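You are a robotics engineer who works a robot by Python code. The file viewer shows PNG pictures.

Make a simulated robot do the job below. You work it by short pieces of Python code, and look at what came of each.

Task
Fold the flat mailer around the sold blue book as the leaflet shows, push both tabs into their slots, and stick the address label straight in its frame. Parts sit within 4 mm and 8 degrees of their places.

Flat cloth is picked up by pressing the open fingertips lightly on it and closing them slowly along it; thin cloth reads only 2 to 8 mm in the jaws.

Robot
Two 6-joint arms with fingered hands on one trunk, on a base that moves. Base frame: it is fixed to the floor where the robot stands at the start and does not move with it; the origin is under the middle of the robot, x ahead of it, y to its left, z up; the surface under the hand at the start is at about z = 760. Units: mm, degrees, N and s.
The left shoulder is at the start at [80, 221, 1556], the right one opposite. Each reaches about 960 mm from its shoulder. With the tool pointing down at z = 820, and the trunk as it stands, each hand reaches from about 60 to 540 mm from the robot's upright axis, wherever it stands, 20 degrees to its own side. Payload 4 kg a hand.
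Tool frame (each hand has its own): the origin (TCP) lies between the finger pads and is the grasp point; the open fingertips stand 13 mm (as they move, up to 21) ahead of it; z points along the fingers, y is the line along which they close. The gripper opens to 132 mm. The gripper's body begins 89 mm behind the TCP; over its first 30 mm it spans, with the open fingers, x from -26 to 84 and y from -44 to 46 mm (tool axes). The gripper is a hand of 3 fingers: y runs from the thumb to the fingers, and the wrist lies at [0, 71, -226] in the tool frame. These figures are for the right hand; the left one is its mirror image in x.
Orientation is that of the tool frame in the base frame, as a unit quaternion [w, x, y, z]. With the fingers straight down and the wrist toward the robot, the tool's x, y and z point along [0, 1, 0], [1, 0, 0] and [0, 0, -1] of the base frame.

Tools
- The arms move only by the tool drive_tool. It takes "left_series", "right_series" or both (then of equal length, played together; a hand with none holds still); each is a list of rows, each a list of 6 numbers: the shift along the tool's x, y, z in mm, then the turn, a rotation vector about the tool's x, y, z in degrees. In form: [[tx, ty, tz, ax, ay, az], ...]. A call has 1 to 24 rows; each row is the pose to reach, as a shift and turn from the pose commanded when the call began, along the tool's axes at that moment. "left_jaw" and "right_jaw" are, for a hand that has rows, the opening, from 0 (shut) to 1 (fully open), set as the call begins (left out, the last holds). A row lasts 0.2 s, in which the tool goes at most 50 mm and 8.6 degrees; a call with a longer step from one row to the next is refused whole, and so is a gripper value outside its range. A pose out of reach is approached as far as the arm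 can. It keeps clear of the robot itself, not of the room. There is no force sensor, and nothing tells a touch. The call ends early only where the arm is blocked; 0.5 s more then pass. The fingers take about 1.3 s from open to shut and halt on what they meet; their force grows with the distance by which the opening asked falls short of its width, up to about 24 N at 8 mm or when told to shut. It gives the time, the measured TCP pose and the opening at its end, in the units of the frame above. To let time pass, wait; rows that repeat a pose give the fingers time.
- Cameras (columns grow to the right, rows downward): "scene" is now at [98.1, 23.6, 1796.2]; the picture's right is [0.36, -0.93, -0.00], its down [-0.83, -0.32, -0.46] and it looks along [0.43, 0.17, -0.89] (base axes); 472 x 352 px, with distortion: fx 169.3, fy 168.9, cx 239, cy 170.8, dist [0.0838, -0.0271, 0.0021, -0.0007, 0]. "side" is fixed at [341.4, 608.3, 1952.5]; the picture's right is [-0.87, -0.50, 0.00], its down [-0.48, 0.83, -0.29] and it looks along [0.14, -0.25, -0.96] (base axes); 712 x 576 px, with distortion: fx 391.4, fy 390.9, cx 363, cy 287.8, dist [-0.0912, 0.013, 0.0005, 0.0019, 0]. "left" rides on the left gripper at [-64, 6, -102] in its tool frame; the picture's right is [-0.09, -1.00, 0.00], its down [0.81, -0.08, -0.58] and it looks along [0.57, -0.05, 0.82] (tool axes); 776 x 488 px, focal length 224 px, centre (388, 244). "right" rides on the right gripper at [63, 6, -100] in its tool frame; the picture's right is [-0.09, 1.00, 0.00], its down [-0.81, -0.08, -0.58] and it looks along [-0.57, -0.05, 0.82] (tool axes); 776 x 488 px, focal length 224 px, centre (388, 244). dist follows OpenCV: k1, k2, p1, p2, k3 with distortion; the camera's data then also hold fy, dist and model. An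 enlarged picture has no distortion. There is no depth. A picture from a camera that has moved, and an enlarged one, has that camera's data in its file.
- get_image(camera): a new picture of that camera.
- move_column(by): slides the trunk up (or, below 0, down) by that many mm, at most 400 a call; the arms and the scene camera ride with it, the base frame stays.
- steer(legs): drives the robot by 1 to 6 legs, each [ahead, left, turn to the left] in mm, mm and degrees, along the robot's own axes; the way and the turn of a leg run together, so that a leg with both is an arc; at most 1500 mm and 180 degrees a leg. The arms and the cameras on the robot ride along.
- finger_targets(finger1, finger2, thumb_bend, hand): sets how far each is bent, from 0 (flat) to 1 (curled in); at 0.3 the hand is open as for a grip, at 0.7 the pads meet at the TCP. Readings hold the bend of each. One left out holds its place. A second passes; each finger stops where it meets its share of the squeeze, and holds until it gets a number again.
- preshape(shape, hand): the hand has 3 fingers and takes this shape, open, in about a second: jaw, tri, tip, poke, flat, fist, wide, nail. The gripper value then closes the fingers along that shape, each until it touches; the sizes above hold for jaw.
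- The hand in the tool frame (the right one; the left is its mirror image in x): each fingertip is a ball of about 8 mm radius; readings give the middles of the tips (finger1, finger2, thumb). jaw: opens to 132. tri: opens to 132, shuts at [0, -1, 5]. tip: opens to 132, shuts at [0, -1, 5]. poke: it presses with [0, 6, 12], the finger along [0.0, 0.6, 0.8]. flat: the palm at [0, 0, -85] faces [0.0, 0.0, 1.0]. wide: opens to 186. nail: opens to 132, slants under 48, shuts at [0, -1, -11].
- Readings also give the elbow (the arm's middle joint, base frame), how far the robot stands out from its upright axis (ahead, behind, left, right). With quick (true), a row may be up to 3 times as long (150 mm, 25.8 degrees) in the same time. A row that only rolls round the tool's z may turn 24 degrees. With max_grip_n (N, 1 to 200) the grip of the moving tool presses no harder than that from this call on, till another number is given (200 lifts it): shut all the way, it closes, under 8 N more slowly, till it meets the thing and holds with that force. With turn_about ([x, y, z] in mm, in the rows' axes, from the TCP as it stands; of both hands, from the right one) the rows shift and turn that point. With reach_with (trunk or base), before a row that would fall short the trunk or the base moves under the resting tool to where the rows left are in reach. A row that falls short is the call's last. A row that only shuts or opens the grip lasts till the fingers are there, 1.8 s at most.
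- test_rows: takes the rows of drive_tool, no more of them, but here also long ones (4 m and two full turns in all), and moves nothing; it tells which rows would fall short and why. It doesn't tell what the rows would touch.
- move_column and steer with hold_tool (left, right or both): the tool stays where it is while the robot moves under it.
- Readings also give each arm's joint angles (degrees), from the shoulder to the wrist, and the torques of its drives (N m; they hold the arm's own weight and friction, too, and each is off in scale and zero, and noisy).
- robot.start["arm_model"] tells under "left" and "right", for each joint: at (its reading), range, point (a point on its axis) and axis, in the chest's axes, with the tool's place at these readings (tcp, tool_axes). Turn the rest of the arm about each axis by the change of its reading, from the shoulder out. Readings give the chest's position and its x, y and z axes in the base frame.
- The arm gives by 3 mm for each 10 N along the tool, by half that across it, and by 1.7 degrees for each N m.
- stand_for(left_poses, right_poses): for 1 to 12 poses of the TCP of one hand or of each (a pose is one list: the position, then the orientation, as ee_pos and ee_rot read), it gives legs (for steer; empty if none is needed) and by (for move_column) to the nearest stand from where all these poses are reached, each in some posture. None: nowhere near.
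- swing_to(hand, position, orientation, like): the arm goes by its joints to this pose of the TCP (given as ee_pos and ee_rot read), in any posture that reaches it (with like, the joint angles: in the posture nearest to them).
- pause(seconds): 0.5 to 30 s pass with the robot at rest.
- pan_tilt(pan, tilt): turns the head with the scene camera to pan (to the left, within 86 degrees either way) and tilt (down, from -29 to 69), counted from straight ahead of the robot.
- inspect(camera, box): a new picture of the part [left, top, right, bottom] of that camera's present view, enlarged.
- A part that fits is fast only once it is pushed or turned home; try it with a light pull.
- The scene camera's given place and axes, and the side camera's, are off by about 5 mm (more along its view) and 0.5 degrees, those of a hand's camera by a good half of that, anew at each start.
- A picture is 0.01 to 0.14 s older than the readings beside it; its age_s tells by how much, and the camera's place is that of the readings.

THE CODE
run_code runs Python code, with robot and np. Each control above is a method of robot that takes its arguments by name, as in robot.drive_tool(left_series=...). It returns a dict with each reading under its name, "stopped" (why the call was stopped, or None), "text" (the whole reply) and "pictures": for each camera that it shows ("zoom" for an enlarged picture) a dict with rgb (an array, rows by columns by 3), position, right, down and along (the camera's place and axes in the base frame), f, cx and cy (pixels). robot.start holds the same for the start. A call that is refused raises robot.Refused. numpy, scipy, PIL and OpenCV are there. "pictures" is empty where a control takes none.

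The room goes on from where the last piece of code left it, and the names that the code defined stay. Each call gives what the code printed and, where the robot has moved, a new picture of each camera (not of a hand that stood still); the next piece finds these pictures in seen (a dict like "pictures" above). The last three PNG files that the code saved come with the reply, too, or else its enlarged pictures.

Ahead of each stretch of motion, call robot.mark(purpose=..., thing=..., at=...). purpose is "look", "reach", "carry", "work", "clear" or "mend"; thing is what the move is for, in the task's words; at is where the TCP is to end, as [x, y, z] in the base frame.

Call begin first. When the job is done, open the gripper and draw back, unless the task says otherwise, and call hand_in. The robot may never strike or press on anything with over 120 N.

Request:
begin()

```text
The code runs in /workdir/runs/start0.
time_s: 0.0
left_ee_pos: [728.6, 221.4, 1024.6]
left_ee_rot: [0.175, 0.686, 0.684, 0.174]
left_grip_width: 131.9
left_shape: jaw
left_bend: [0.3, 0.3, 0.3]
left_fingertips: [[-11.9, 73.8, 5.2], [12.6, 74.5, 5.0], [0.1, -74.6, 3.4]]
left_joint angles: [0.0, 36.6, 0.0, 56.7, 0.0, -104.6, 0.0]
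left_joint torques: [-0.1, 18.81, -0.49, 7.37, -0.08, 0.05, -0.12]
left_elbow: [334.0, 223.3, 1280.3]
right_ee_pos: [659.4, -176.6, 1016.1]
right_ee_rot: [-0.001, 0.708, 0.707, -0.001]
right_grip_width: 131.8
right_shape: jaw
right_bend: [0.3, 0.3, 0.3]
right_fingertips: [[12.2, 74.3, 4.7], [-12.4, 73.9, 5.2], [0.1, -74.8, 3.6]]
right_joint angles: [-3.9, 53.5, 0.0, 22.5, 2.8, -115.9, 4.2]
right_joint torques: [-1.42, 21.85, -0.83, 2.14, 0.03, -0.59, 0.24]
right_elbow: [403.4, -196.0, 1362.7]
trunk travel left (down, up): [-808.0, 32.0]
robot x, y, heading: [1.3, 0.9, 0.1]
stands out: [807.0, 290.0, 293.0, 297.0]
chest position: [4.3, 0.8, 1556.9]
chest axes: [[1.0, 0.0, -0.0039], [0.0, 1.0, -0.0001], [0.0039, 0.0001, 1.0]]
head pan, tilt: [20.9, 62.5]
at 0 s; pictures: scene, right, left, side
```

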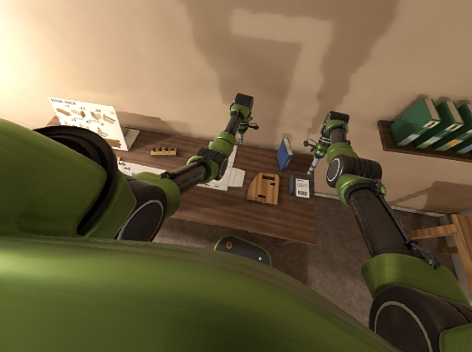

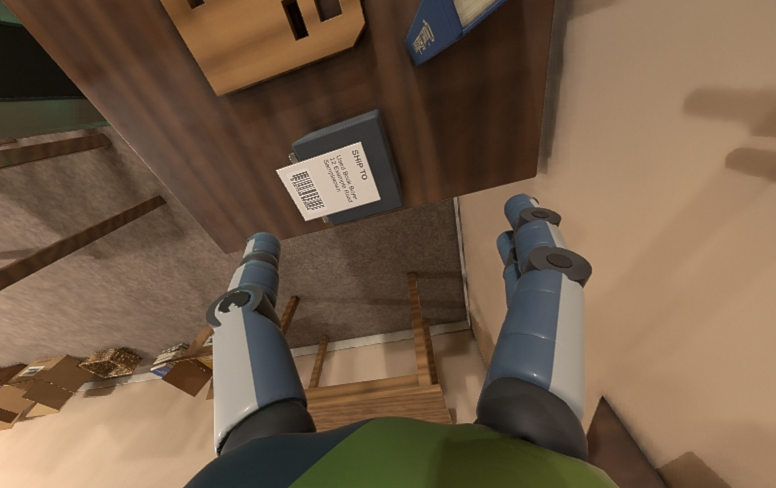

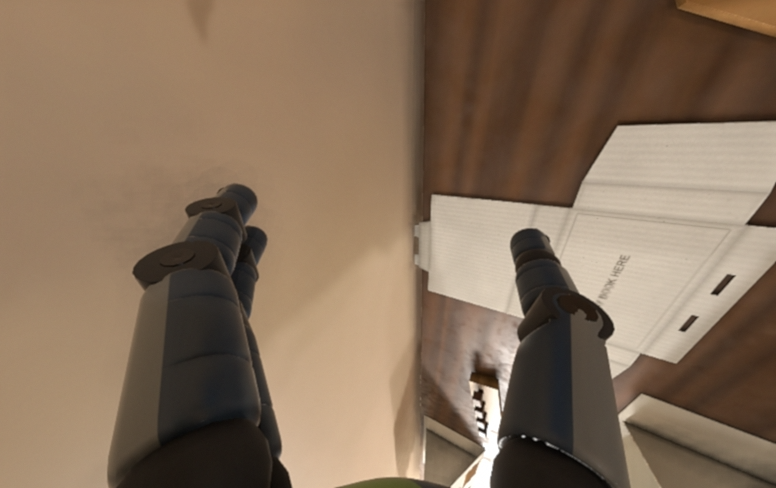

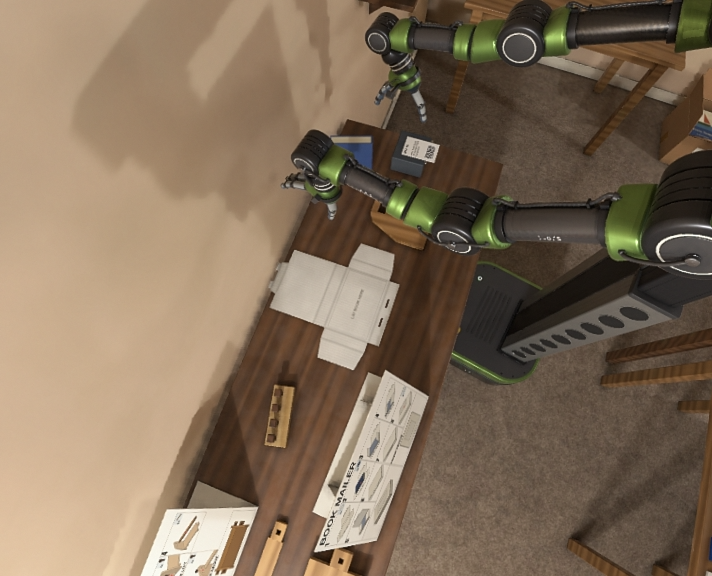

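```python
import json
print(robot.start.keys())
r=robot.inspect(camera="side", box=[300,360,440,560])
print(r['text'])
print({k:v for k,v in r['pictures']['zoom'].items() if k!='rgb'}, r['pictures']['zoom']['rgb'].shape)
r2=robot.inspect(camera="side", box=[255,230,415,380])
r3=robot.inspect(camera="side", box=[310,110,470,260])
print(robot.start['arm_model'])
```

```text
dict_keys(['stopped', 'text', 'time_s', 'left_ee_pos', 'left_ee_rot', 'left_grip_width', 'left_shape', 'left_bend', 'left_fingertips', 'left_joint angles', 'left_joint torques', 'left_elbow', 'right_ee_pos', 'right_ee_rot', 'right_grip_width', 'right_shape', 'right_bend', 'right_fingertips', 'right_joint angles', 'right_joint torques', 'right_elbow', 'trunk travel left (down, up)', 'robot x, y, heading', 'stands out', 'chest position', 'chest axes', 'head pan, tilt', 'pictures', 'arm_model'])
2.70 times; it has an f, cx and cy of its own
{'position': array([ 341.4,  608.3, 1952.5]), 'right': array([-0.868 , -0.4965,  0.    ]), 'down': array([-0.4751,  0.8307, -0.2901]), 'along': array([ 0.1441, -0.2519, -0.957 ]), 'f': 1058.4, 'cx': 337.2, 'cy': -196.1, 'age_s': 0.043} (577, 712, 3)
{'left': {'at': [0.0, 36.63, 0.0, 56.74, 0.0, -104.57, -0.01], 'range': [[-107.0, 107.0], [-66.0, 124.0], [0.0, 0.0], [2.0, 147.0], [-164.0, 164.0], [-115.0, 115.0], [-172.0, 172.0]], 'point': [[73.6, 220.6, 104.1], [74.0, 220.6, 0.5], [141.4, 220.6, -89.6], [329.2, 220.7, -276.9], [440.8, 220.7, -307.9], [672.9, 220.6, -293.3], [659.6, 220.7, -362.0]], 'axis': [[-0.0039, -0.0001, 1.0], [0.0, -1.0, -0.0001], [0.0, 0.0, 0.0], [0.0, -1.0, -0.0001], [-0.998, 0.0, -0.0627], [0.0, -1.0, -0.0002], [0.1903, -0.0002, 0.9817]], 'slides': [False, False, False, False, False, False, False], 'tcp': [720.6, 220.7, -524.9], 'tool_axes': [[0.0001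, 1.0, 0.0002], [0.8744, -0.0002, 0.4852], [0.4852, 0.0001, -0.8744]]}, 'right': {'at': [-3.87, 53.54, 0.0, 22.55, 2.76, -115.87, 4.18], 'range': [[-107.0, 107.0], [-66.0, 124.0], [0.0, 0.0], [2.0, 147.0], [-164.0, 164.0], [-115.0, 115.0], [-172.0, 172.0]], 'point': [[73.6, -221.1, 104.0], [74.0, -221.0, 0.4], [164.5, -214.9, -66.1], [398.1, -199.1, -190.7], [495.2, -192.6, -253.5], [720.7, -177.3, -308.5], [676.0, -177.3, -362.4]], 'axis': [[0.0039, 0.0001, -1.0], [0.0675, -0.9977, 0.0001], [0.0, 0.0, 0.0], [0.0675, -0.9977, 0.0001], [0.9694, 0.0656, -0.2367], [0.0561, -0.9973, -0.0466], [-0.6381, 0.0001, -0.7699]], 'slides': [False, False, False, False, False, False, False], 'tcp': [651.3, -177.3, -534.6], 'tool_axes': [[0.0, 1.0, 0.0001], [1.0, 0.0, 0.0061], [0.0061, 0.0001, -1.0]]}}
at 0 s; pictures: 002_zoom.png, 003_zoom.png, 004_zoom.png
```

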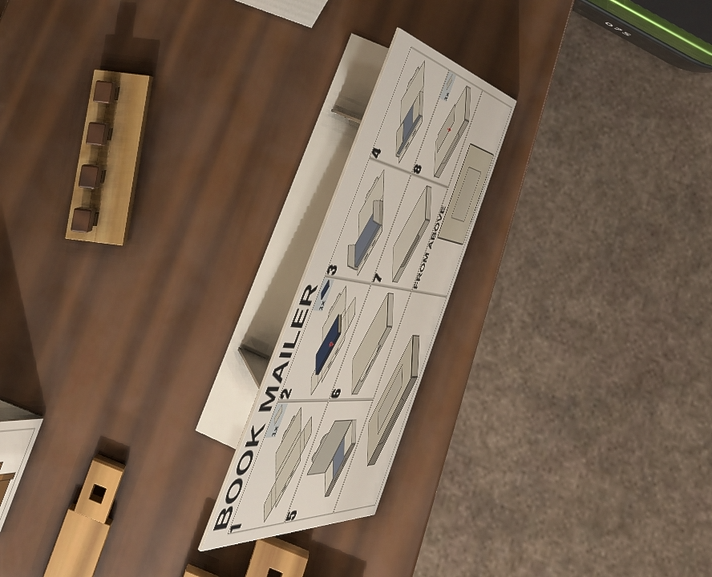

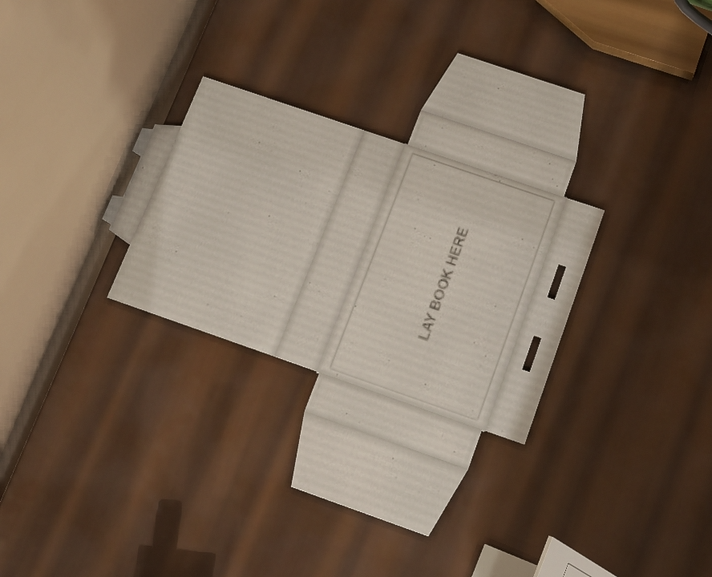

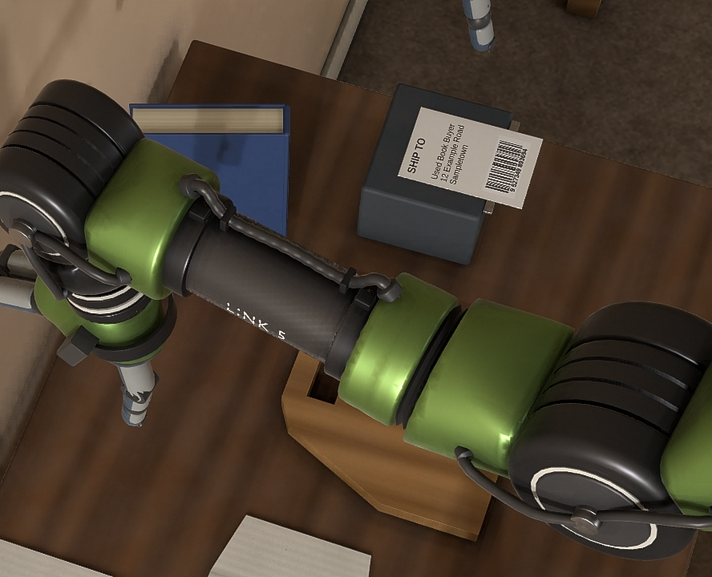

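```python
import cv2
from PIL import Image
def ray(p,u,v):
    d=p['along']+p['right']*(u-p['cx'])/p['f']+p['down']*(v-p['cy'])/p['f']
    return d/np.linalg.norm(d)
def onz(p,u,v,z):
    d=ray(p,u,v); return p['position']+d*(z-p['position'][2])/d[2]
def proj(p,X):
    X=np.asarray(X,float); d=X-p['position']
    w=d@p['along']
    return np.stack([p['cx']+p['f']*(d@p['right'])/w, p['cy']+p['f']*(d@p['down'])/w],-1)
def tri(obs):
    A=np.zeros((3,3));b=np.zeros(3)
    for p,u,v in obs:
        d=ray(p,u,v);M=np.eye(3)-np.outer(d,d);A+=M;b+=M@p['position']
    X=np.linalg.solve(A,b)
    return X,[np.round(proj(p,X)-[u,v],1) for p,u,v in obs]
def save(a,n): Image.fromarray(np.asarray(a,np.uint8)).save(n)
def zoom(cam,box): return robot.inspect(camera=cam,box=list(box))['pictures']['zoom']
Z0=r['pictures']['zoom']; Zm=r2['pictures']['zoom']; Zb=r3['pictures']['zoom']
src=np.float32([[199,550],[398,28],[516,101],[375,515]])
W,H=1600,1100
dst=np.float32([[0,0],[W,0],[W,H],[0,H]])
Hm=cv2.getPerspectiveTransform(src,dst)
out=np.zeros((H,W,3),np.float32);wt=np.zeros((H,W,1),np.float32)
for box in [[345,365,440,445],[325,420,420,500],[305,475,400,555]]:
    z=zoom('side',box)
    s=z['f']/Z0['f']
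    A=np.array([[1/s,0,Z0['cx']-z['cx']/s],[0,1/s,Z0['cy']-z['cy']/s],[0,0,1]])
    w=cv2.warpPerspective(z['rgb'],Hm@A,(W,H),flags=cv2.INTER_CUBIC)
    m=cv2.warpPerspective(np.ones(z['rgb'].shape[:2],np.float32),Hm@A,(W,H))[...,None]>0.999
    out+=w*m;wt+=m
    print(s)
save(out/np.maximum(wt,1),'leaf.png')
```

```text
2.5863567649281936
2.51672335600907
2.406179138321995
at 0 s; pictures: leaf.png
```

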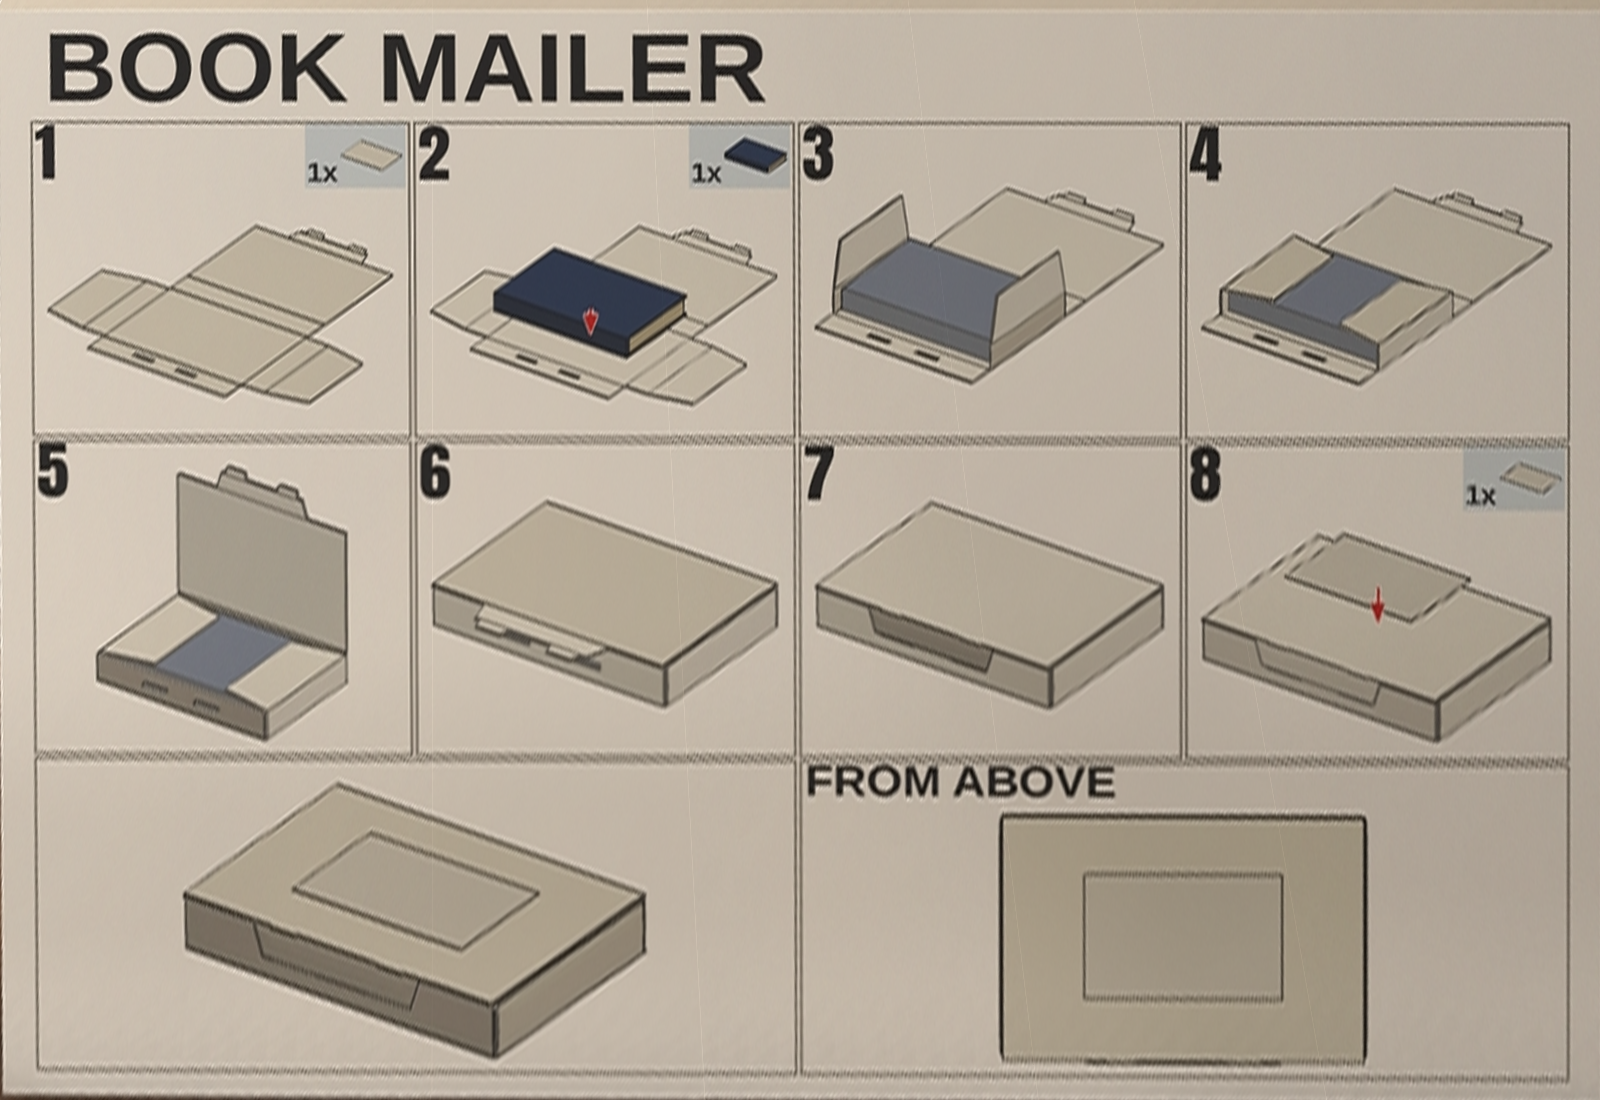

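```python
Zs1=zoom('scene',[215,120,335,210])
Zl1=zoom('left',[400,100,776,400])
Zr1=zoom('right',[230,0,530,230])
```

```text
at 0 s; pictures: 008_zoom.png, 009_zoom.png, 010_zoom.png
```

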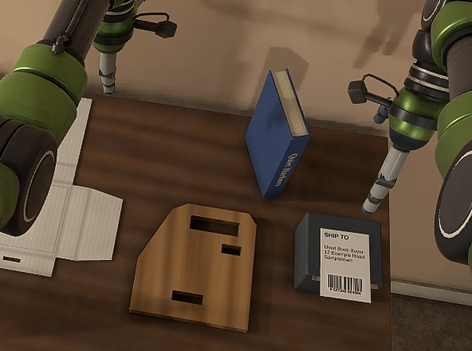

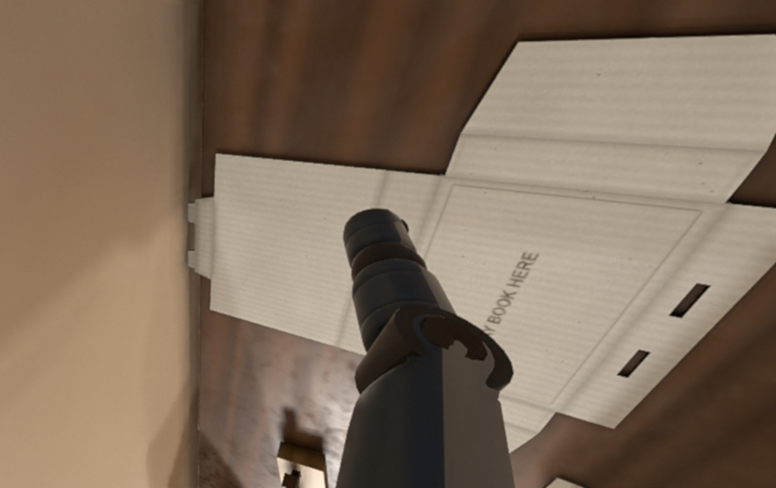

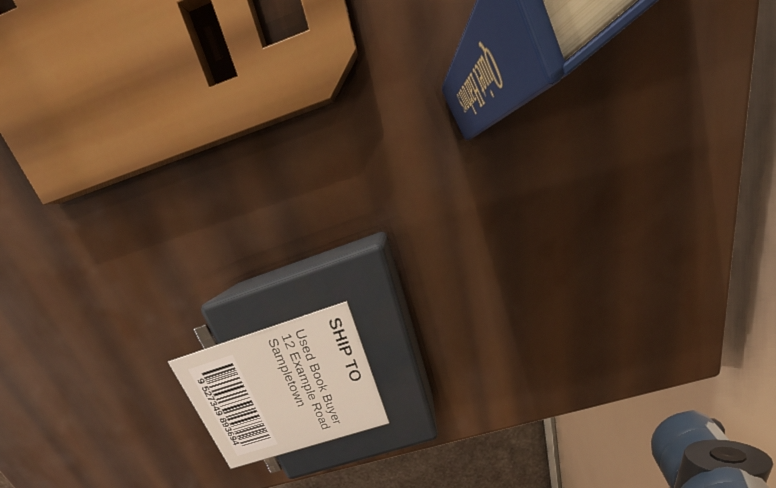

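```python
np.set_printoptions(precision=1,suppress=True,linewidth=160)
for n,a,b in [('lidR',(203,77),(216,154)),('lidL',(108,297),(211,309)),('baseFR',(408,145),(445,174)),('flapRfar',(458,54),(518,42)),('baseNR',(566,197),(728,203)),('baseNL',(482,431),(556,412)),('frontL',(525,444),(613,428))]:
    print(n,*tri([(Zm,*a),(Zl1,*b)]))
print('label')
for n,a,b,c in [('farL',(398,176),(347,302),(323,229)),('farR',(421,108),(388,423),(369,234)),('nearL',(523,208),(168,362),(320,295)),('nearR',(544,138),(231,468),(371,302))]:
    print(n,*tri([(Zb,*a),(Zr1,*b),(Zs1,*c)]))
print('table corner',*tri([(Zb,192,41),(Zr1,720,374)]))
pts={'lidR':(203,77),'lidL':(108,297),'bFR':(408,145),'bFL':(318,373),'fR1':(458,54),'fR2':(584,95),'fR1c':(421,110),'fR2c':(576,161),'bNR':(566,197),'bNL':(482,431),'frR':(604,211),'frL':(525,444),'fL1':(292,487),'fL2':(429,536),'fL1c':(305,412),'fL2c':(468,469),'tabR':(143,129),'tabL':(103,217)}
for k,v in pts.items(): print(k,onz(Zm,*v,762))
```

```text
lidR [778.4 295.1 768.4] [array([0.6, 0.2]), array([-0.5, -0. ])]
lidL [740.6 497.5 770.1] [array([0.4, 0.1]), array([-0.3, -0. ])]
baseFR [594.5 260.5 767.8] [array([ 1. , -0.3]), array([-1.4,  0.4])]
flapRfar [599.1 167.8 769.5] [array([ 0.8, -0.4]), array([-1.6,  0.8])]
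baseNR [456.5 235.7 770.6] [array([ 0.5, -0.4]), array([-1.3,  0.3])]
baseNL [420.5 440.8 770.6] [array([ 0.9, -0.3]), array([-1.1, -0.1])]
frontL [386.  433.1 770.9] [array([ 0.4, -0.3]), array([-0.6, -0. ])]
label
farL [ 631.3 -155.6  843. ] [array([-1.3, -2.1]), array([ -2.1, -13.4]), array([3.4, 2. ])]
farR [ 644.5 -221.7  853.2] [array([-1.3, -2.5]), array([ -3.9, -10.1]), array([3.3, 0.8])]
nearL [ 522.1 -177.5  843.1] [array([-5.2,  0. ]), array([ -8.5, -11.5]), array([5.6, 2.6])]
nearR [ 537.9 -248.3  846.7] [array([-5.5,  0.5]), array([-7.1, -5.8]), array([4.7, 1.5])]
table corner [ 909.1 -262.8  736.4] [array([1., 2.]), array([2.5, 1.2])]
lidR [781.3 293.4 762. ]
lidL [743.7 496.8 762. ]
bFR [596.4 259.4 762. ]
bFL [560.4 465.1 762. ]
fR1 [601.2 165.7 762. ]
fR2 [488.3 145.  762. ]
fR1c [602.9 226.4 762. ]
fR2c [465.6 201.1 762. ]
bNR [457.6 233.5 762. ]
bNL [421.6 440.1 762. ]
frR [424.  228.5 762. ]
frL [386.6 432.  762. ]
fL1 [530.5 553.7 762. ]
fL2 [416.9 532.7 762. ]
fL1c [552.9 497.5 762. ]
fL2c [416.3 472.  762. ]
tabR [799.9 359.1 762. ]
tabL [785.7 441.4 762. ]
at 0 s; pictures: none, as the robot has not moved
```

```python
Zt=zoom('side',[255,250,315,305])
Zt2=zoom('left',[385,185,465,290])
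Zsl=zoom('side',[355,285,415,345])
```

```text
at 0 s; pictures: 011_zoom.png, 012_zoom.png, 013_zoom.png
```

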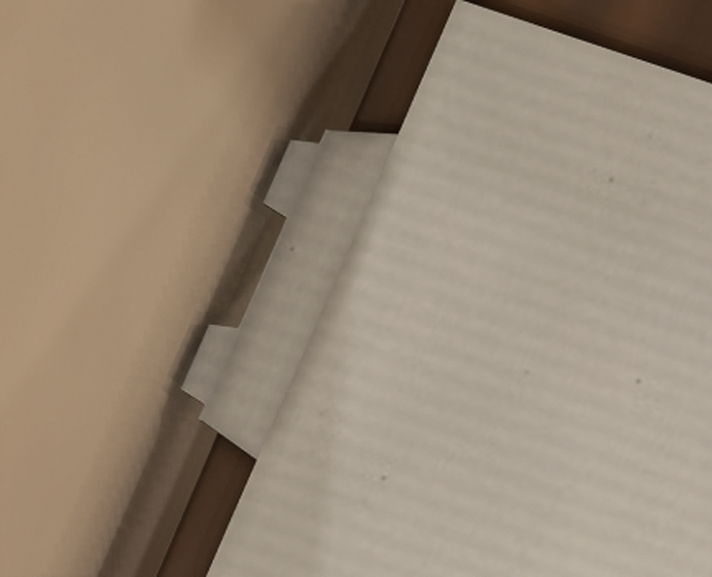

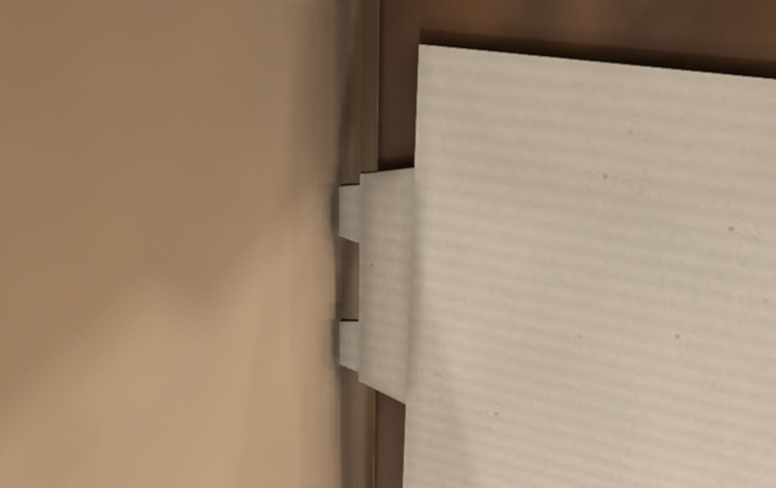

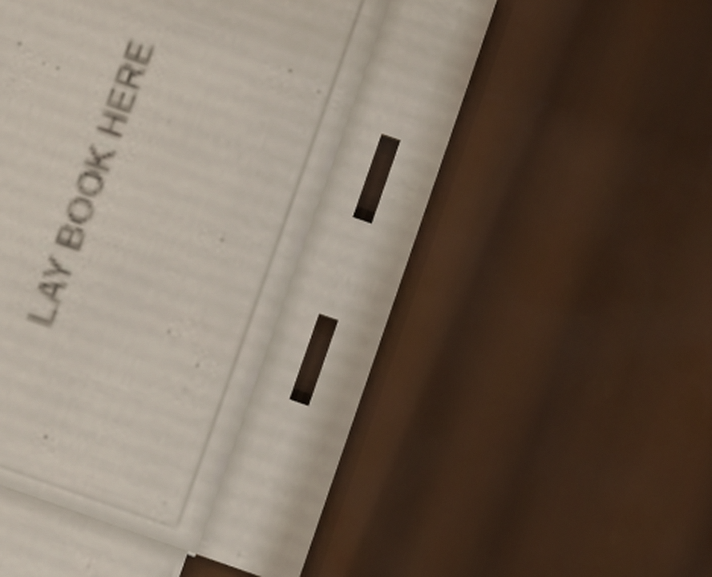

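```python
from scipy.spatial.transform import Rotation as Rot, Slerp
from scipy.optimize import least_squares
Zk_side=zoom('side',[325,125,385,180])
Zk_scene=zoom('scene',[265,128,310,178])
Zk_right=zoom('right',[390,0,520,80])
```

```text
at 0 s; pictures: 014_zoom.png, 015_zoom.png, 016_zoom.png
```

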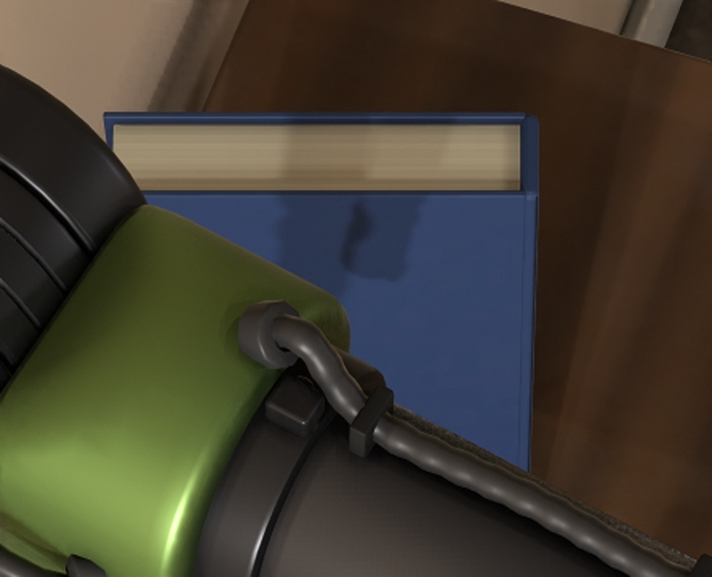

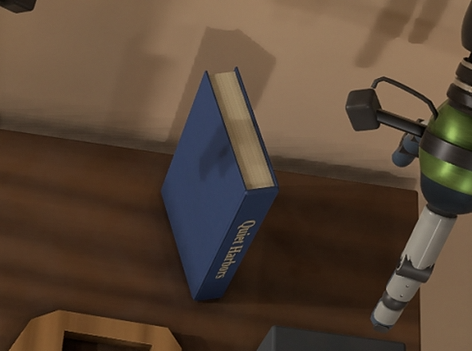

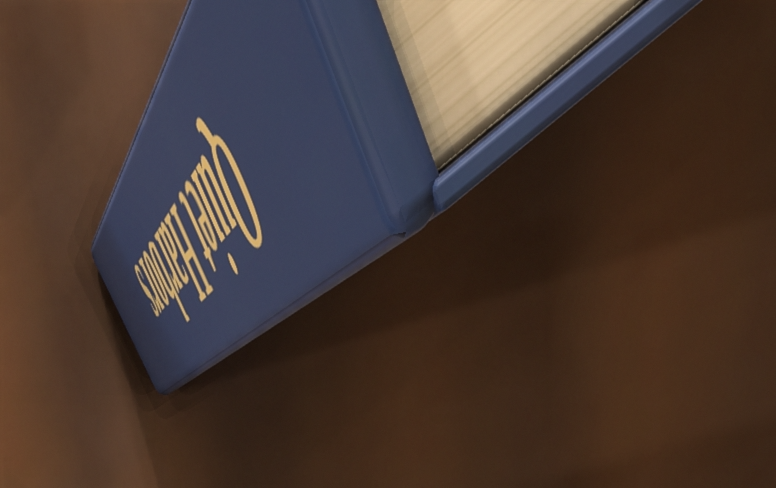

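```python
S=robot.start
def Rq(q): return Rot.from_quat([q[1],q[2],q[3],q[0]]).as_matrix()
def qR(R):
    q=Rot.from_matrix(R).as_quat(); return [float(q[3]),float(q[0]),float(q[1]),float(q[2])]
def pose(S,h): return np.array(S[h+'_ee_pos'],float),Rq(S[h+'_ee_rot'])
def tips(S,h):
    p,R=pose(S,h); return p+np.array(S[h+'_fingertips'])@R.T
FULL={c:robot.get_image(camera=c)['pictures'][c] for c in ['side','scene','left','right']}
print({k:v for k,v in FULL['side'].items() if k!='rgb'})
def projfull(p,X):
    X=np.asarray(X,float); d=X-p['position']
    Xc=np.array([d@p['right'],d@p['down'],d@p['along']])
    K=np.array([[p['f'],0,p['cx']],[0,p.get('fy',p['f']),p['cy']],[0,0,1]])
    uv,_=cv2.projectPoints(Xc.reshape(1,3),np.zeros(3),np.zeros(3),K,np.array(p.get('dist',[0,0,0,0,0]),float))
    return uv.ravel()
def zoomat(cam,X,half=None,k=6):
    p=robot.get_image(camera=cam)['pictures'][cam]
    h,w=p['rgb'].shape[:2]
    u,v=projfull(p,X)
    hw,hh=w/k/2,h/k/2
    u=np.clip(u,hw,w-hw);v=np.clip(v,hh,h-hh)
    return zoom(cam,[u-hw,v-hh,u+hw,v+hh])
def tile(p,c,half=40,sc=4,marks=(),label=''):
    u0,v0=int(round(c[0]))-half,int(round(c[1]))-half
    M=np.array([[sc,0,-u0*sc+ (sc-1)/2],[0,sc,-v0*sc+(sc-1)/2]],np.float32)
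    im=cv2.warpAffine(p['rgb'],M,(2*half*sc,2*half*sc),flags=cv2.INTER_CUBIC).copy()
    step=10 if half<=60 else 20
    for u in range((u0//step+1)*step,u0+2*half,step):
        x=int((u-u0)*sc+(sc-1)/2); cv2.line(im,(x,0),(x,6),(255,255,0),1); cv2.line(im,(x,im.shape[0]-6),(x,im.shape[0]),(255,255,0),1)
        if u%(2*step)==0: cv2.putText(im,str(u),(x-12,18),0,0.38,(255,255,0),1)
    for v in range((v0//step+1)*step,v0+2*half,step):
        y=int((v-v0)*sc+(sc-1)/2); cv2.line(im,(0,y),(6,y),(255,255,0),1); cv2.line(im,(im.shape[1]-6,y),(im.shape[1],y),(255,255,0),1)
        if v%(2*step)==0: cv2.putText(im,str(v),(8,y+4),0,0.38,(255,255,0),1)
    for m in marks:
        x,y=(m[0]-u0)*sc+(sc-1)/2,(m[1]-v0)*sc+(sc-1)/2
        cv2.drawMarker(im,(int(round(x)),int(round(y))),(255,0,0),cv2.MARKER_CROSS,7,1)
        if len(m)>2: cv2.circle(im,(int(round(x)),int(round(y))),int(round(m[2]*sc)),(255,0,0),1)
    cv2.putText(im,label,(40,im.shape[0]-10),0,0.5,(0,255,255),1)
    return im
def montage(ts,n,name):
    while len(ts)%n: ts=ts+[np.zeros_like(ts[0])]
    save(np.vstack([np.hstack(ts[i:i+n]) for i in range(0,len(ts),n)]),name)
TZ={};ts=[]
for cam,h,i in [('side','left',2),('side','right',2),('side','left',0),('side','left',1),('side','right',0),('side','right',1),('scene','left',2),('scene','right',2)]:
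    X=tips(S,h)[i]; z=zoomat(cam,X); TZ[cam,h,i]=z
    c=proj(z,X); rr=8*z['f']/((X-z['position'])@z['along'])
    ts.append(tile(z,c,50,4,[(*c,rr)],f'{cam} {h} {i}')); print(cam,h,i,c,rr)
montage(ts,4,'m.png')
```

```text
{'position': array([ 341.4,  608.3, 1952.5]), 'right': array([-0.9, -0.5,  0. ]), 'down': array([-0.5,  0.8, -0.3]), 'along': array([ 0.1, -0.3, -1. ]), 'f': 391.4, 'cx': 363.0, 'cy': 287.8, 'fy': 390.9, 'dist': array([-0.1,  0. ,  0. ,  0. ,  0. ]), 'model': 'radial', 'age_s': 0.043}
side left 2 [358.7 292.3] 17.263290602445053
side right 2 [350.3 296.4] 15.475151539818679
side left 0 [362.1 294.9] 17.568451603650388
side left 1 [362.  294.2] 17.73192758570408
side right 0 [355. 295.] 15.193298420467176
side right 1 [354.6 295.7] 15.03756093657872
scene left 2 [235.9 174.5] 8.172776532979473
scene right 2 [240.2 175.3] 9.307346983163074
at 0 s; pictures: m.png
```

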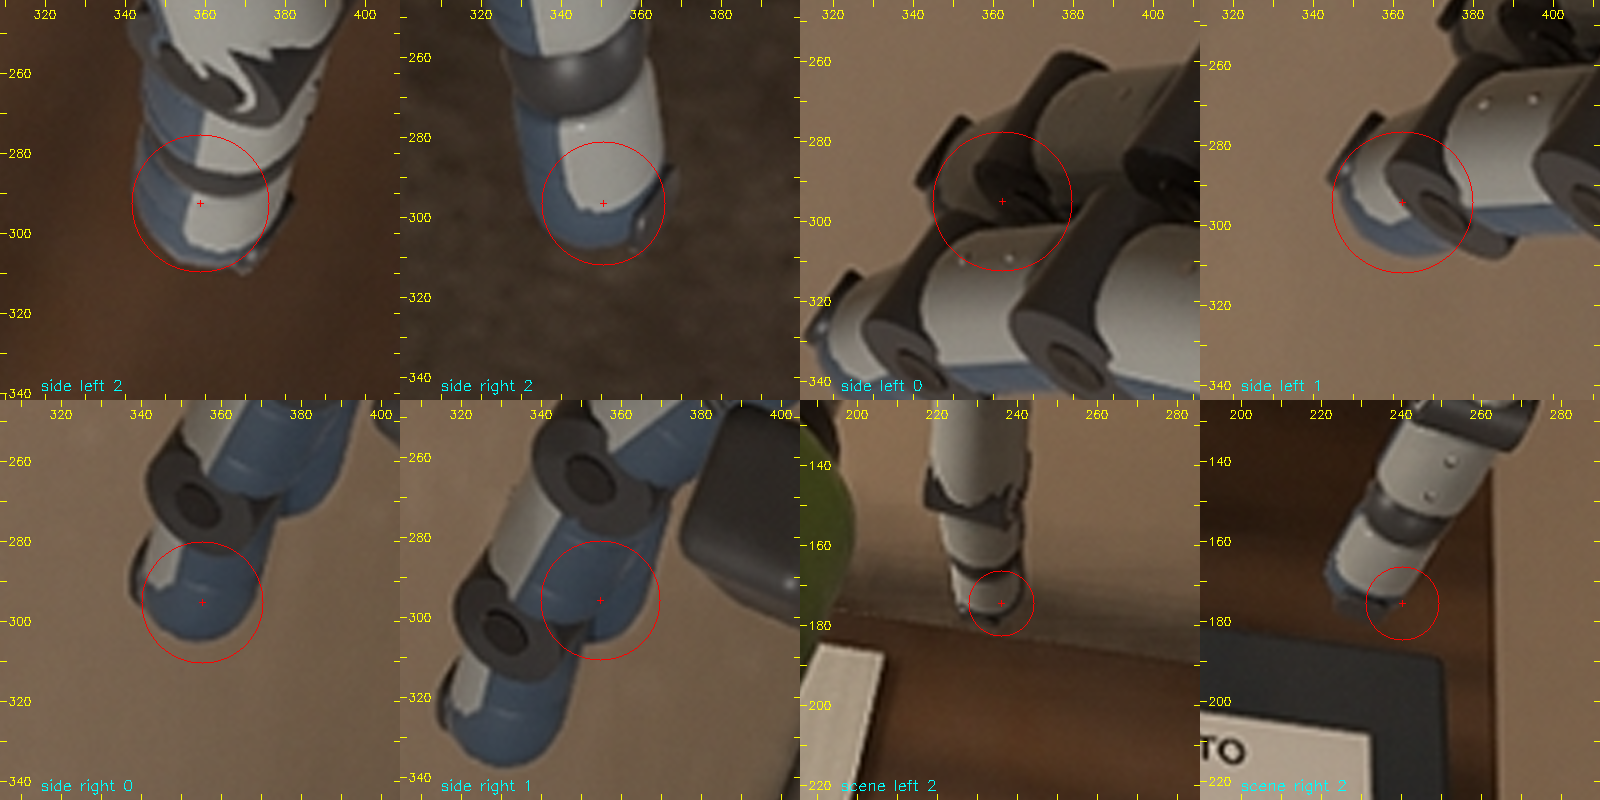

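```python
ts=[]
for cam in ['left','right']:
  for i in range(3):
    X=tips(S,cam)[i]; z=zoomat(cam,X,k=3); TZ[cam,cam,i]=z
    c=proj(z,X); rr=8*z['f']/((X-z['position'])@z['along'])
    # silhouette of ball
    d=(X-z['position']);D=np.linalg.norm(d);d/=D;a=np.cross(d,[0,0,1.]);a/=np.linalg.norm(a);b=np.cross(d,a)
    sil=[proj(z,X+8.02*(np.cos(t)*a+np.sin(t)*b)) for t in np.linspace(0,2*np.pi,24,endpoint=False)]
    ts.append(tile(z,c,100,2,[tuple(c)]+[tuple(s) for s in sil],f'{cam} {i}')); print(cam,i,c,rr)
montage(ts,3,'m.png')
```

```text
left 0 [387.9 244. ] 47.044056945228135
left 1 [388.  243.9] 41.95267365800374
left 2 [388.1 244. ] 42.103430595950556
right 0 [388.1 244. ] 48.55262918457767
right 1 [388. 244.] 42.913453250799655
right 2 [387.9 243.9] 43.155742940170754
at 0 s; pictures: m.png
```

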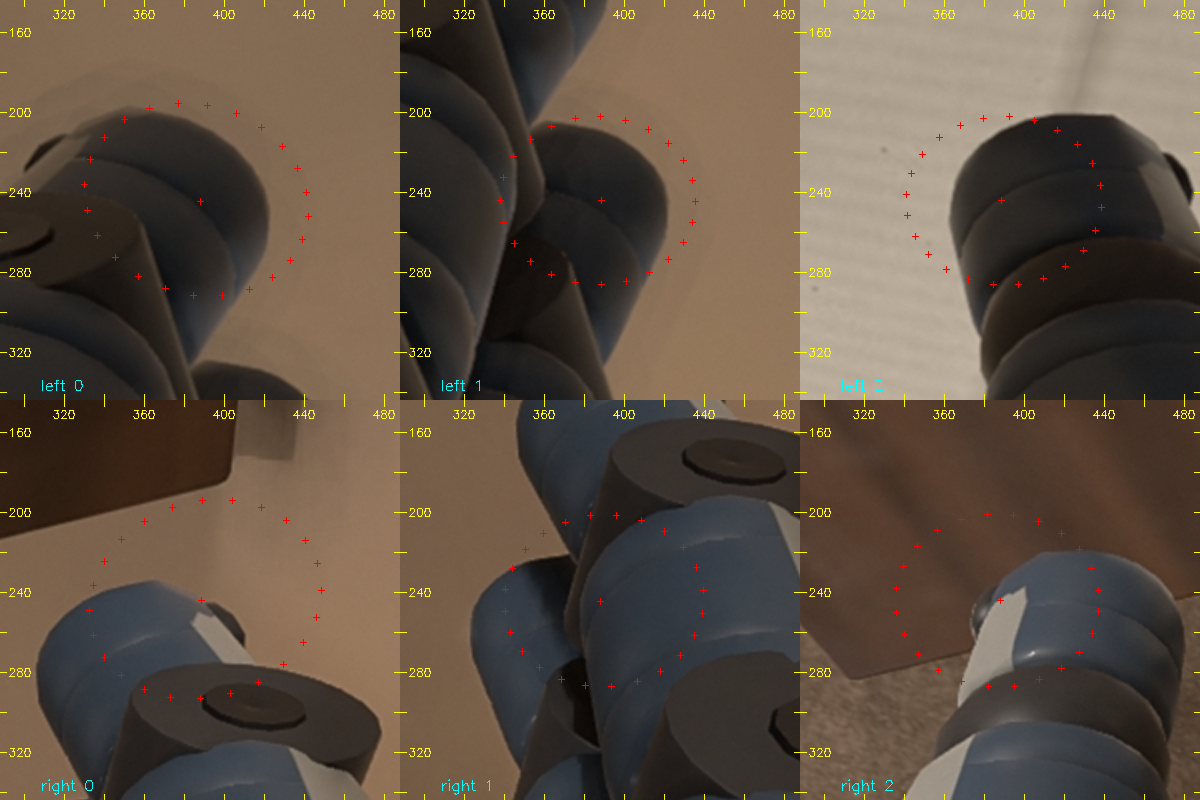

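```python
CORR={c:np.zeros(6) for c in ['side','scene','left','right']}
def corr(p,cam,x=None):
    x=CORR[cam] if x is None else x
    B=np.stack([p['right'],p['down'],p['along']],1)
    U,_,Vt=np.linalg.svd(B);B=U@Vt
    q=dict(p); q['position']=p['position']+B@x[:3]
    B2=B@Rot.from_rotvec(np.radians(x[3:])).as_matrix()
    q['right'],q['down'],q['along']=B2.T
    return q
def subpix(p,u,v,w=5):
    g=cv2.cvtColor(p['rgb'],cv2.COLOR_RGB2GRAY).astype(np.float32)
    c=cv2.cornerSubPix(g,np.array([[[u,v]]],np.float32),(w,w),(-1,-1),(3,50,0.01)).ravel()
    return (float(c[0]),float(c[1])) if np.hypot(c[0]-u,c[1]-v)<2.5 else (u,v)
OBS=[];KNOWN={}
def add(name,cam,p,u,v,sig=1.0,sp=True):
    if sp: u,v=subpix(p,u,v)
    OBS.append((name,cam,{k:p[k] for k in p if k!='rgb'},u+0.5,v+0.5,sig))
for h in ['left','right']:
    for i in range(3): KNOWN[f't0{h}{i}']=tips(S,h)[i]
for cam,h,i,u,v,s in [('side','left',2,358.5,290.5,2),('side','right',2,349,292,2),('side','left',1,363,290,2),('side','right',0,353.5,289.5,2),('scene','left',2,233,171,1.5),('scene','right',2,231,167.5,1.5),
   ('left','left',0,369,247,4),('left','left',1,374,247,4),('left','left',2,414,244,4),('right','right',0,360,282,4),('right','right',1,369,263,4),('right','right',2,428,262,4)]:
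    add(f't0{h}{i}',cam,TZ[cam,h,i],u,v,s,False)
for n,a,b in [('lidR',(203,77),(216,154)),('lidL',(108,297),(211,309)),('bFR',(408,145),(445,174)),('fR1',(458,54),(518,42)),('bNR',(566,197),(728,203)),('bNL',(482,431),(556,412)),('frL',(525,444),(613,428))]:
    add(n,'side',Zm,*a,0.7);add(n,'left',Zl1,*b,0.8)
add('fR2','side',Zm,584,95,.7);add('frR','side',Zm,604,211,.7)
for n,a in [('lidR',(91,100)),('fR1',(123,199)),('fR2',(111,260)),('frR',(51,277)),('bFR',(72,184)),('bNR',(55,258))]: add(n,'scene',Zs1,*a,0.7)
for n,a,b,c in [('lfarL',(398,176),(347,302),(323,229)),('lfarR',(421,108),(388,423),(369,234)),('lnearL',(523,208),(168,362),(320,295)),('lnearR',(544,138),(231,468),(371,302))]:
    add(n,'side',Zb,*a,.7);add(n,'right',Zr1,*b,.8);add(n,'scene',Zs1,*c,.7)
add('tabc','side',Zb,192,41,1);add('tabc','right',Zr1,720,374,1);add('tabc','scene',Zk_scene,417,191,1.5)
add('kTSR','side',Zk_side,539,117,2.5,False);add('kTSR','scene',Zk_scene,278,188,1.5,False);add('kTSR','right',Zk_right,412,232,8,False)
add('kTSL','side',Zk_side,538,194,2.5,False);add('kTSL','scene',Zk_scene,247,191,1.5,False)
add('kTFR','side',Zk_side,104,113,1.5,False);add('kTFR','scene',Zk_scene,236,66,1.5,False)
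add('kBSR','scene',Zk_scene,222,297,1.5,False);add('kBSR','right',Zk_right,166,394,4,False)
add('kBSL','scene',Zk_scene,194,301,1.5,False);add('kBSL','right',Zk_right,92,256,4,False)
for n,a,b in [('tkR0',(398,134),(414,168)),('tkR1',(325,130),(360,173)),('tkL0',(256,459),(405,404)),('tkL1',(198,419),(359,381)),('tbRa',(290,141),(340,185)),('tbRb',(263,203),(339,236)),('tbLa',(209,325),(340,321)),('tbLb',(181,388),(340,365)),('tbRc',(286,217),(359,243)),('tbLc',(238,327),(359,321))]:
    add(n,'side',Zt,*a,1.2);add(n,'left',Zt2,*b,1.2)
CAMS=['side','scene','left','right']
PRI={'side':[4,4,8,.5,.5,.5],'scene':[4,4,8,.5,.5,.5],'left':[3,3,6,.35,.35,.35],'right':[3,3,6,.35,.35,.35]}
ZPRI={}
def ba(verbose=True):
    names=sorted({o[0] for o in OBS if o[0] not in KNOWN and sum(1 for q in OBS if q[0]==o[0])>1})
    X0=[tri([(corr(o[2],o[1]),o[3],o[4]) for o in OBS if o[0]==n])[0] for n in names]
    use=[o for o in OBS if o[0] in KNOWN or o[0] in names]
    def f(x):
        c={k:x[6*i:6*i+6] for i,k in enumerate(CAMS)}
        P=dict(zip(names,x[24:].reshape(-1,3)));P.update(KNOWN)
        r=[(proj(corr(p,cam,c[cam]),P[n])-[u,v])/s for n,cam,p,u,v,s in use]
        r+= [c[k]/np.array(PRI[k]) for k in CAMS]
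        r+=[np.array([(P[n][2]-z)/s]) for n,(z,s) in ZPRI.items() if n in P]
        return np.concatenate(r)
    s=least_squares(f,np.concatenate([CORR[k] for k in CAMS]+X0),loss='soft_l1',f_scale=2)
    for i,k in enumerate(CAMS): CORR[k]=s.x[6*i:6*i+6]
    P=dict(zip(names,s.x[24:].reshape(-1,3)))
    if verbose:
        for k in CAMS: print(k,np.round(CORR[k],2).tolist())
        res=s.fun[:2*len(use)].reshape(-1,2)
        for n in list(KNOWN)+names:
            print(n,P.get(n,''),[(o[1][:2],np.round(r*o[5],1).tolist()) for o,r in zip(use,res) if o[0]==n])
    return P
P=ba()
```

```text
side [-0.44, -2.05, -1.78, -0.22, -0.03, 0.14]
scene [2.32, -1.58, -10.18, -0.48, 0.01, 0.09]
left [-1.53, -0.62, 5.73, 0.18, 0.19, 0.06]
right [-3.06, -4.01, -10.49, -0.1, 0.41, 0.04]
t0left0  [('le', [2.3, -4.5])]
t0left1  [('si', [-0.3, 1.4]), ('le', [0.3, 1.5])]
t0left2  [('si', [1.2, -2.1]), ('sc', [-0.5, -2.6]), ('le', [-2.7, 4.4])]
t0right0  [('si', [0.5, 0.1]), ('ri', [0.7, -5.0])]
t0right1  [('ri', [-2.8, 0.5])]
t0right2  [('si', [0.7, -1.5]), ('sc', [1.0, -0.4]), ('ri', [0.5, 1.2])]
bFR [596.1 262.4 764.2] [('si', [0.2, 0.0]), ('le', [-0.2, 0.2]), ('sc', [0.4, 0.1])]
bNL [421.1 444.  764.5] [('si', [0.0, -0.0]), ('le', [-0.0, 0.0])]
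bNR [456.7 237.9 764.7] [('si', [-0.7, -0.1]), ('le', [0.2, -0.2]), ('sc', [-0.7, 0.5])]
fR1 [600.5 168.9 764.3] [('si', [-0.1, 0.2]), ('le', [0.1, -0.2]), ('sc', [-0.1, -0.3])]
fR2 [486.6 148.4 764.1] [('si', [0.0, 0.0]), ('sc', [0.0, -0.0])]
frL [386.3 436.7 765.7] [('si', [0.2, -0.0]), ('le', [-0.2, 0.1])]
frR [422.6 231.9 764.2] [('si', [0.0, 0.0]), ('sc', [0.0, -0.0])]
kBSL [691.6 -63.8 759.9] [('sc', [1.3, 1.2]), ('ri', [0.7, -1.8])]
kBSR [706.1 -87.3 760.1] [('sc', [0.4, 0.3]), ('ri', [0.2, -0.6])]
kTFR [817.1 -22.8 961.3] [('si', [0.0, 0.1]), ('sc', [0.1, -0.2])]
kTSL [690.9 -61.2 962.7] [('si', [-0.6, -1.2]), ('sc', [-1.0, 1.0])]
kTSR [705.4 -86.8 959.4] [('si', [-2.4, -1.1]), ('sc', [1.1, 1.5]), ('ri', [-5.3, -3.1])]
lfarL [ 629.3 -155.5  836. ] [('si', [0.5, 0.2]), ('ri', [0.3, 0.6]), ('sc', [-2.5, -1.0])]
lfarR [ 645.1 -229.3  837.4] [('si', [-0.0, 0.2]), ('ri', [-0.1, 0.1]), ('sc', [0.3, -0.2])]
lidL [743.9 500.4 764.7] [('si', [-0.2, -0.1]), ('le', [0.4, 0.0])]
lidR [780.5 295.9 764.4] [('si', [-0.0, 0.0]), ('le', [0.0, 0.1]), ('sc', [0.2, 0.0])]
lnearL [ 518.  -178.5  837. ] [('si', [0.1, 0.0]), ('ri', [-0.0, -0.2]), ('sc', [0.4, -0.1])]
lnearR [ 533.6 -253.1  837.2] [('si', [-0.1, 0.2]), ('ri', [-0.1, 0.1]), ('sc', [0.3, -0.1])]
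tabc [ 897.6 -246.8  759.1] [('si', [-0.0, -0.1]), ('ri', [0.3, 0.3]), ('sc', [-1.2, 1.0])]
tbLa [788.8 424.6 764.1] [('si', [0.0, 0.0]), ('le', [-0.1, -0.0])]
tbLb [784.8 446.2 764.6] [('si', [-0.1, -0.0]), ('le', [0.1, 0.0])]
tbLc [780.8 421.2 763.4] [('si', [0.3, 0.1]), ('le', [-0.4, -0.0])]
tbRa [800.  361.7 764.3] [('si', [0.3, 0.2]), ('le', [-0.4, -0.0])]
tbRb [796.  383.3 764.8] [('si', [-0.2, -0.1]), ('le', [0.2, 0.0])]
tbRc [787.3 383.7 764.2] [('si', [-0.1, -0.0]), ('le', [0.1, 0.0])]
tkL0 [752.2 453.6 764.4] [('si', [-0.1, -0.0]), ('le', [0.1, 0.0])]
tkL1 [774.9 451.5 764.2] [('si', [-0.0, -0.0]), ('le', [0.1, 0.0])]
tkR0 [772.1 343.4 763.9] [('si', [0.1, 0.0]), ('le', [-0.1, -0.0])]
tkR1 [792.6 353.3 763.9] [('si', [0.2, 0.1]), ('le', [-0.2, -0.0])]
at 0 s; pictures: none, as the robot has not moved
```

```python
def frame2(c,ang):
    a=np.radians(ang);return np.array([c[0],c[1],0.]),np.array([[np.cos(a),-np.sin(a),0],[np.sin(a),np.cos(a),0],[0,0,1]])
MC,MR=frame2((508.6,353.2),9.9)
def m2w(x): return MC+np.asarray(x,float)@MR.T
def w2m(X): return (np.asarray(X,float)-MC)@MR
def rect(p,z,ur,vr,sc=3,grid=20,fr=None):
    # image: up = +u, left = +v
    C,R=fr if fr is not None else (MC,MR)
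    us=np.arange(ur[1],ur[0],-1/sc);vs=np.arange(vr[1],vr[0],-1/sc)
    V,U=np.meshgrid(vs,us)
    X=C+np.stack([U,V,np.full_like(U,z)],-1)@R.T
    uv=proj(p,X).astype(np.float32)-0.5
    im=cv2.remap(p['rgb'],uv[...,0],uv[...,1],cv2.INTER_CUBIC).copy()
    if grid:
        for u in range(int(np.ceil(ur[0]/grid))*grid,int(ur[1]),grid):
            y=int(round((ur[1]-u)*sc));cv2.line(im,(0,y),(10,y),(255,255,0),1);cv2.putText(im,str(u),(12,y+4),0,0.4,(255,255,0),1)
        for v in range(int(np.ceil(vr[0]/grid))*grid,int(vr[1]),grid):
            x=int(round((vr[1]-v)*sc));cv2.line(im,(x,0),(x,10),(255,255,0),1);cv2.putText(im,str(v),(x-12,22),0,0.4,(255,255,0),1)
    return im
im=rect(corr(Zm,'side'),764.3,(-130,320),(-220,220),3)
save(im,'m.png')
for k in ['lidR','lidL','bFR','bNR','bNL','fR1','fR2','frR','frL','tkR0','tkR1','tkL0','tkL1','tbRa','tbRb','tbRc','tbLa','tbLb','tbLc']: print(k,w2m(P[k]))
ze=zoom('left',[560,110,690,190]); ze2=zoom('left',[650,250,776,340])
```

```text
lidR [ 258.  -103.2  764.4]
lidL [257.1 104.5 764.7]
bFR [  70.6 -104.5  764.2]
bNR [ -71.  -104.7  764.7]
bNL [-70.6 104.5 764.5]
fR1 [  58.8 -197.4  764.3]
fR2 [ -56.9 -198.   764.1]
frR [-105.5 -104.7  764.2]
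frL [-106.1  103.3  765.7]
tkR0 [257.9 -55.  763.9]
tkR1 [279.8 -48.7 763.9]
tkL0 [257.2  57.  764.4]
tkL1 [279.2  51.  764.2]
tbRa [288.5 -41.7 764.3]
tbRb [288.3 -19.8 764.8]
tbRc [279.8 -17.9 764.2]
tbLa [288.3  22.2 764.1]
tbLb [288.   44.1 764.6]
tbLc [279.9  20.2 763.4]
at 0 s; pictures: m.png
```

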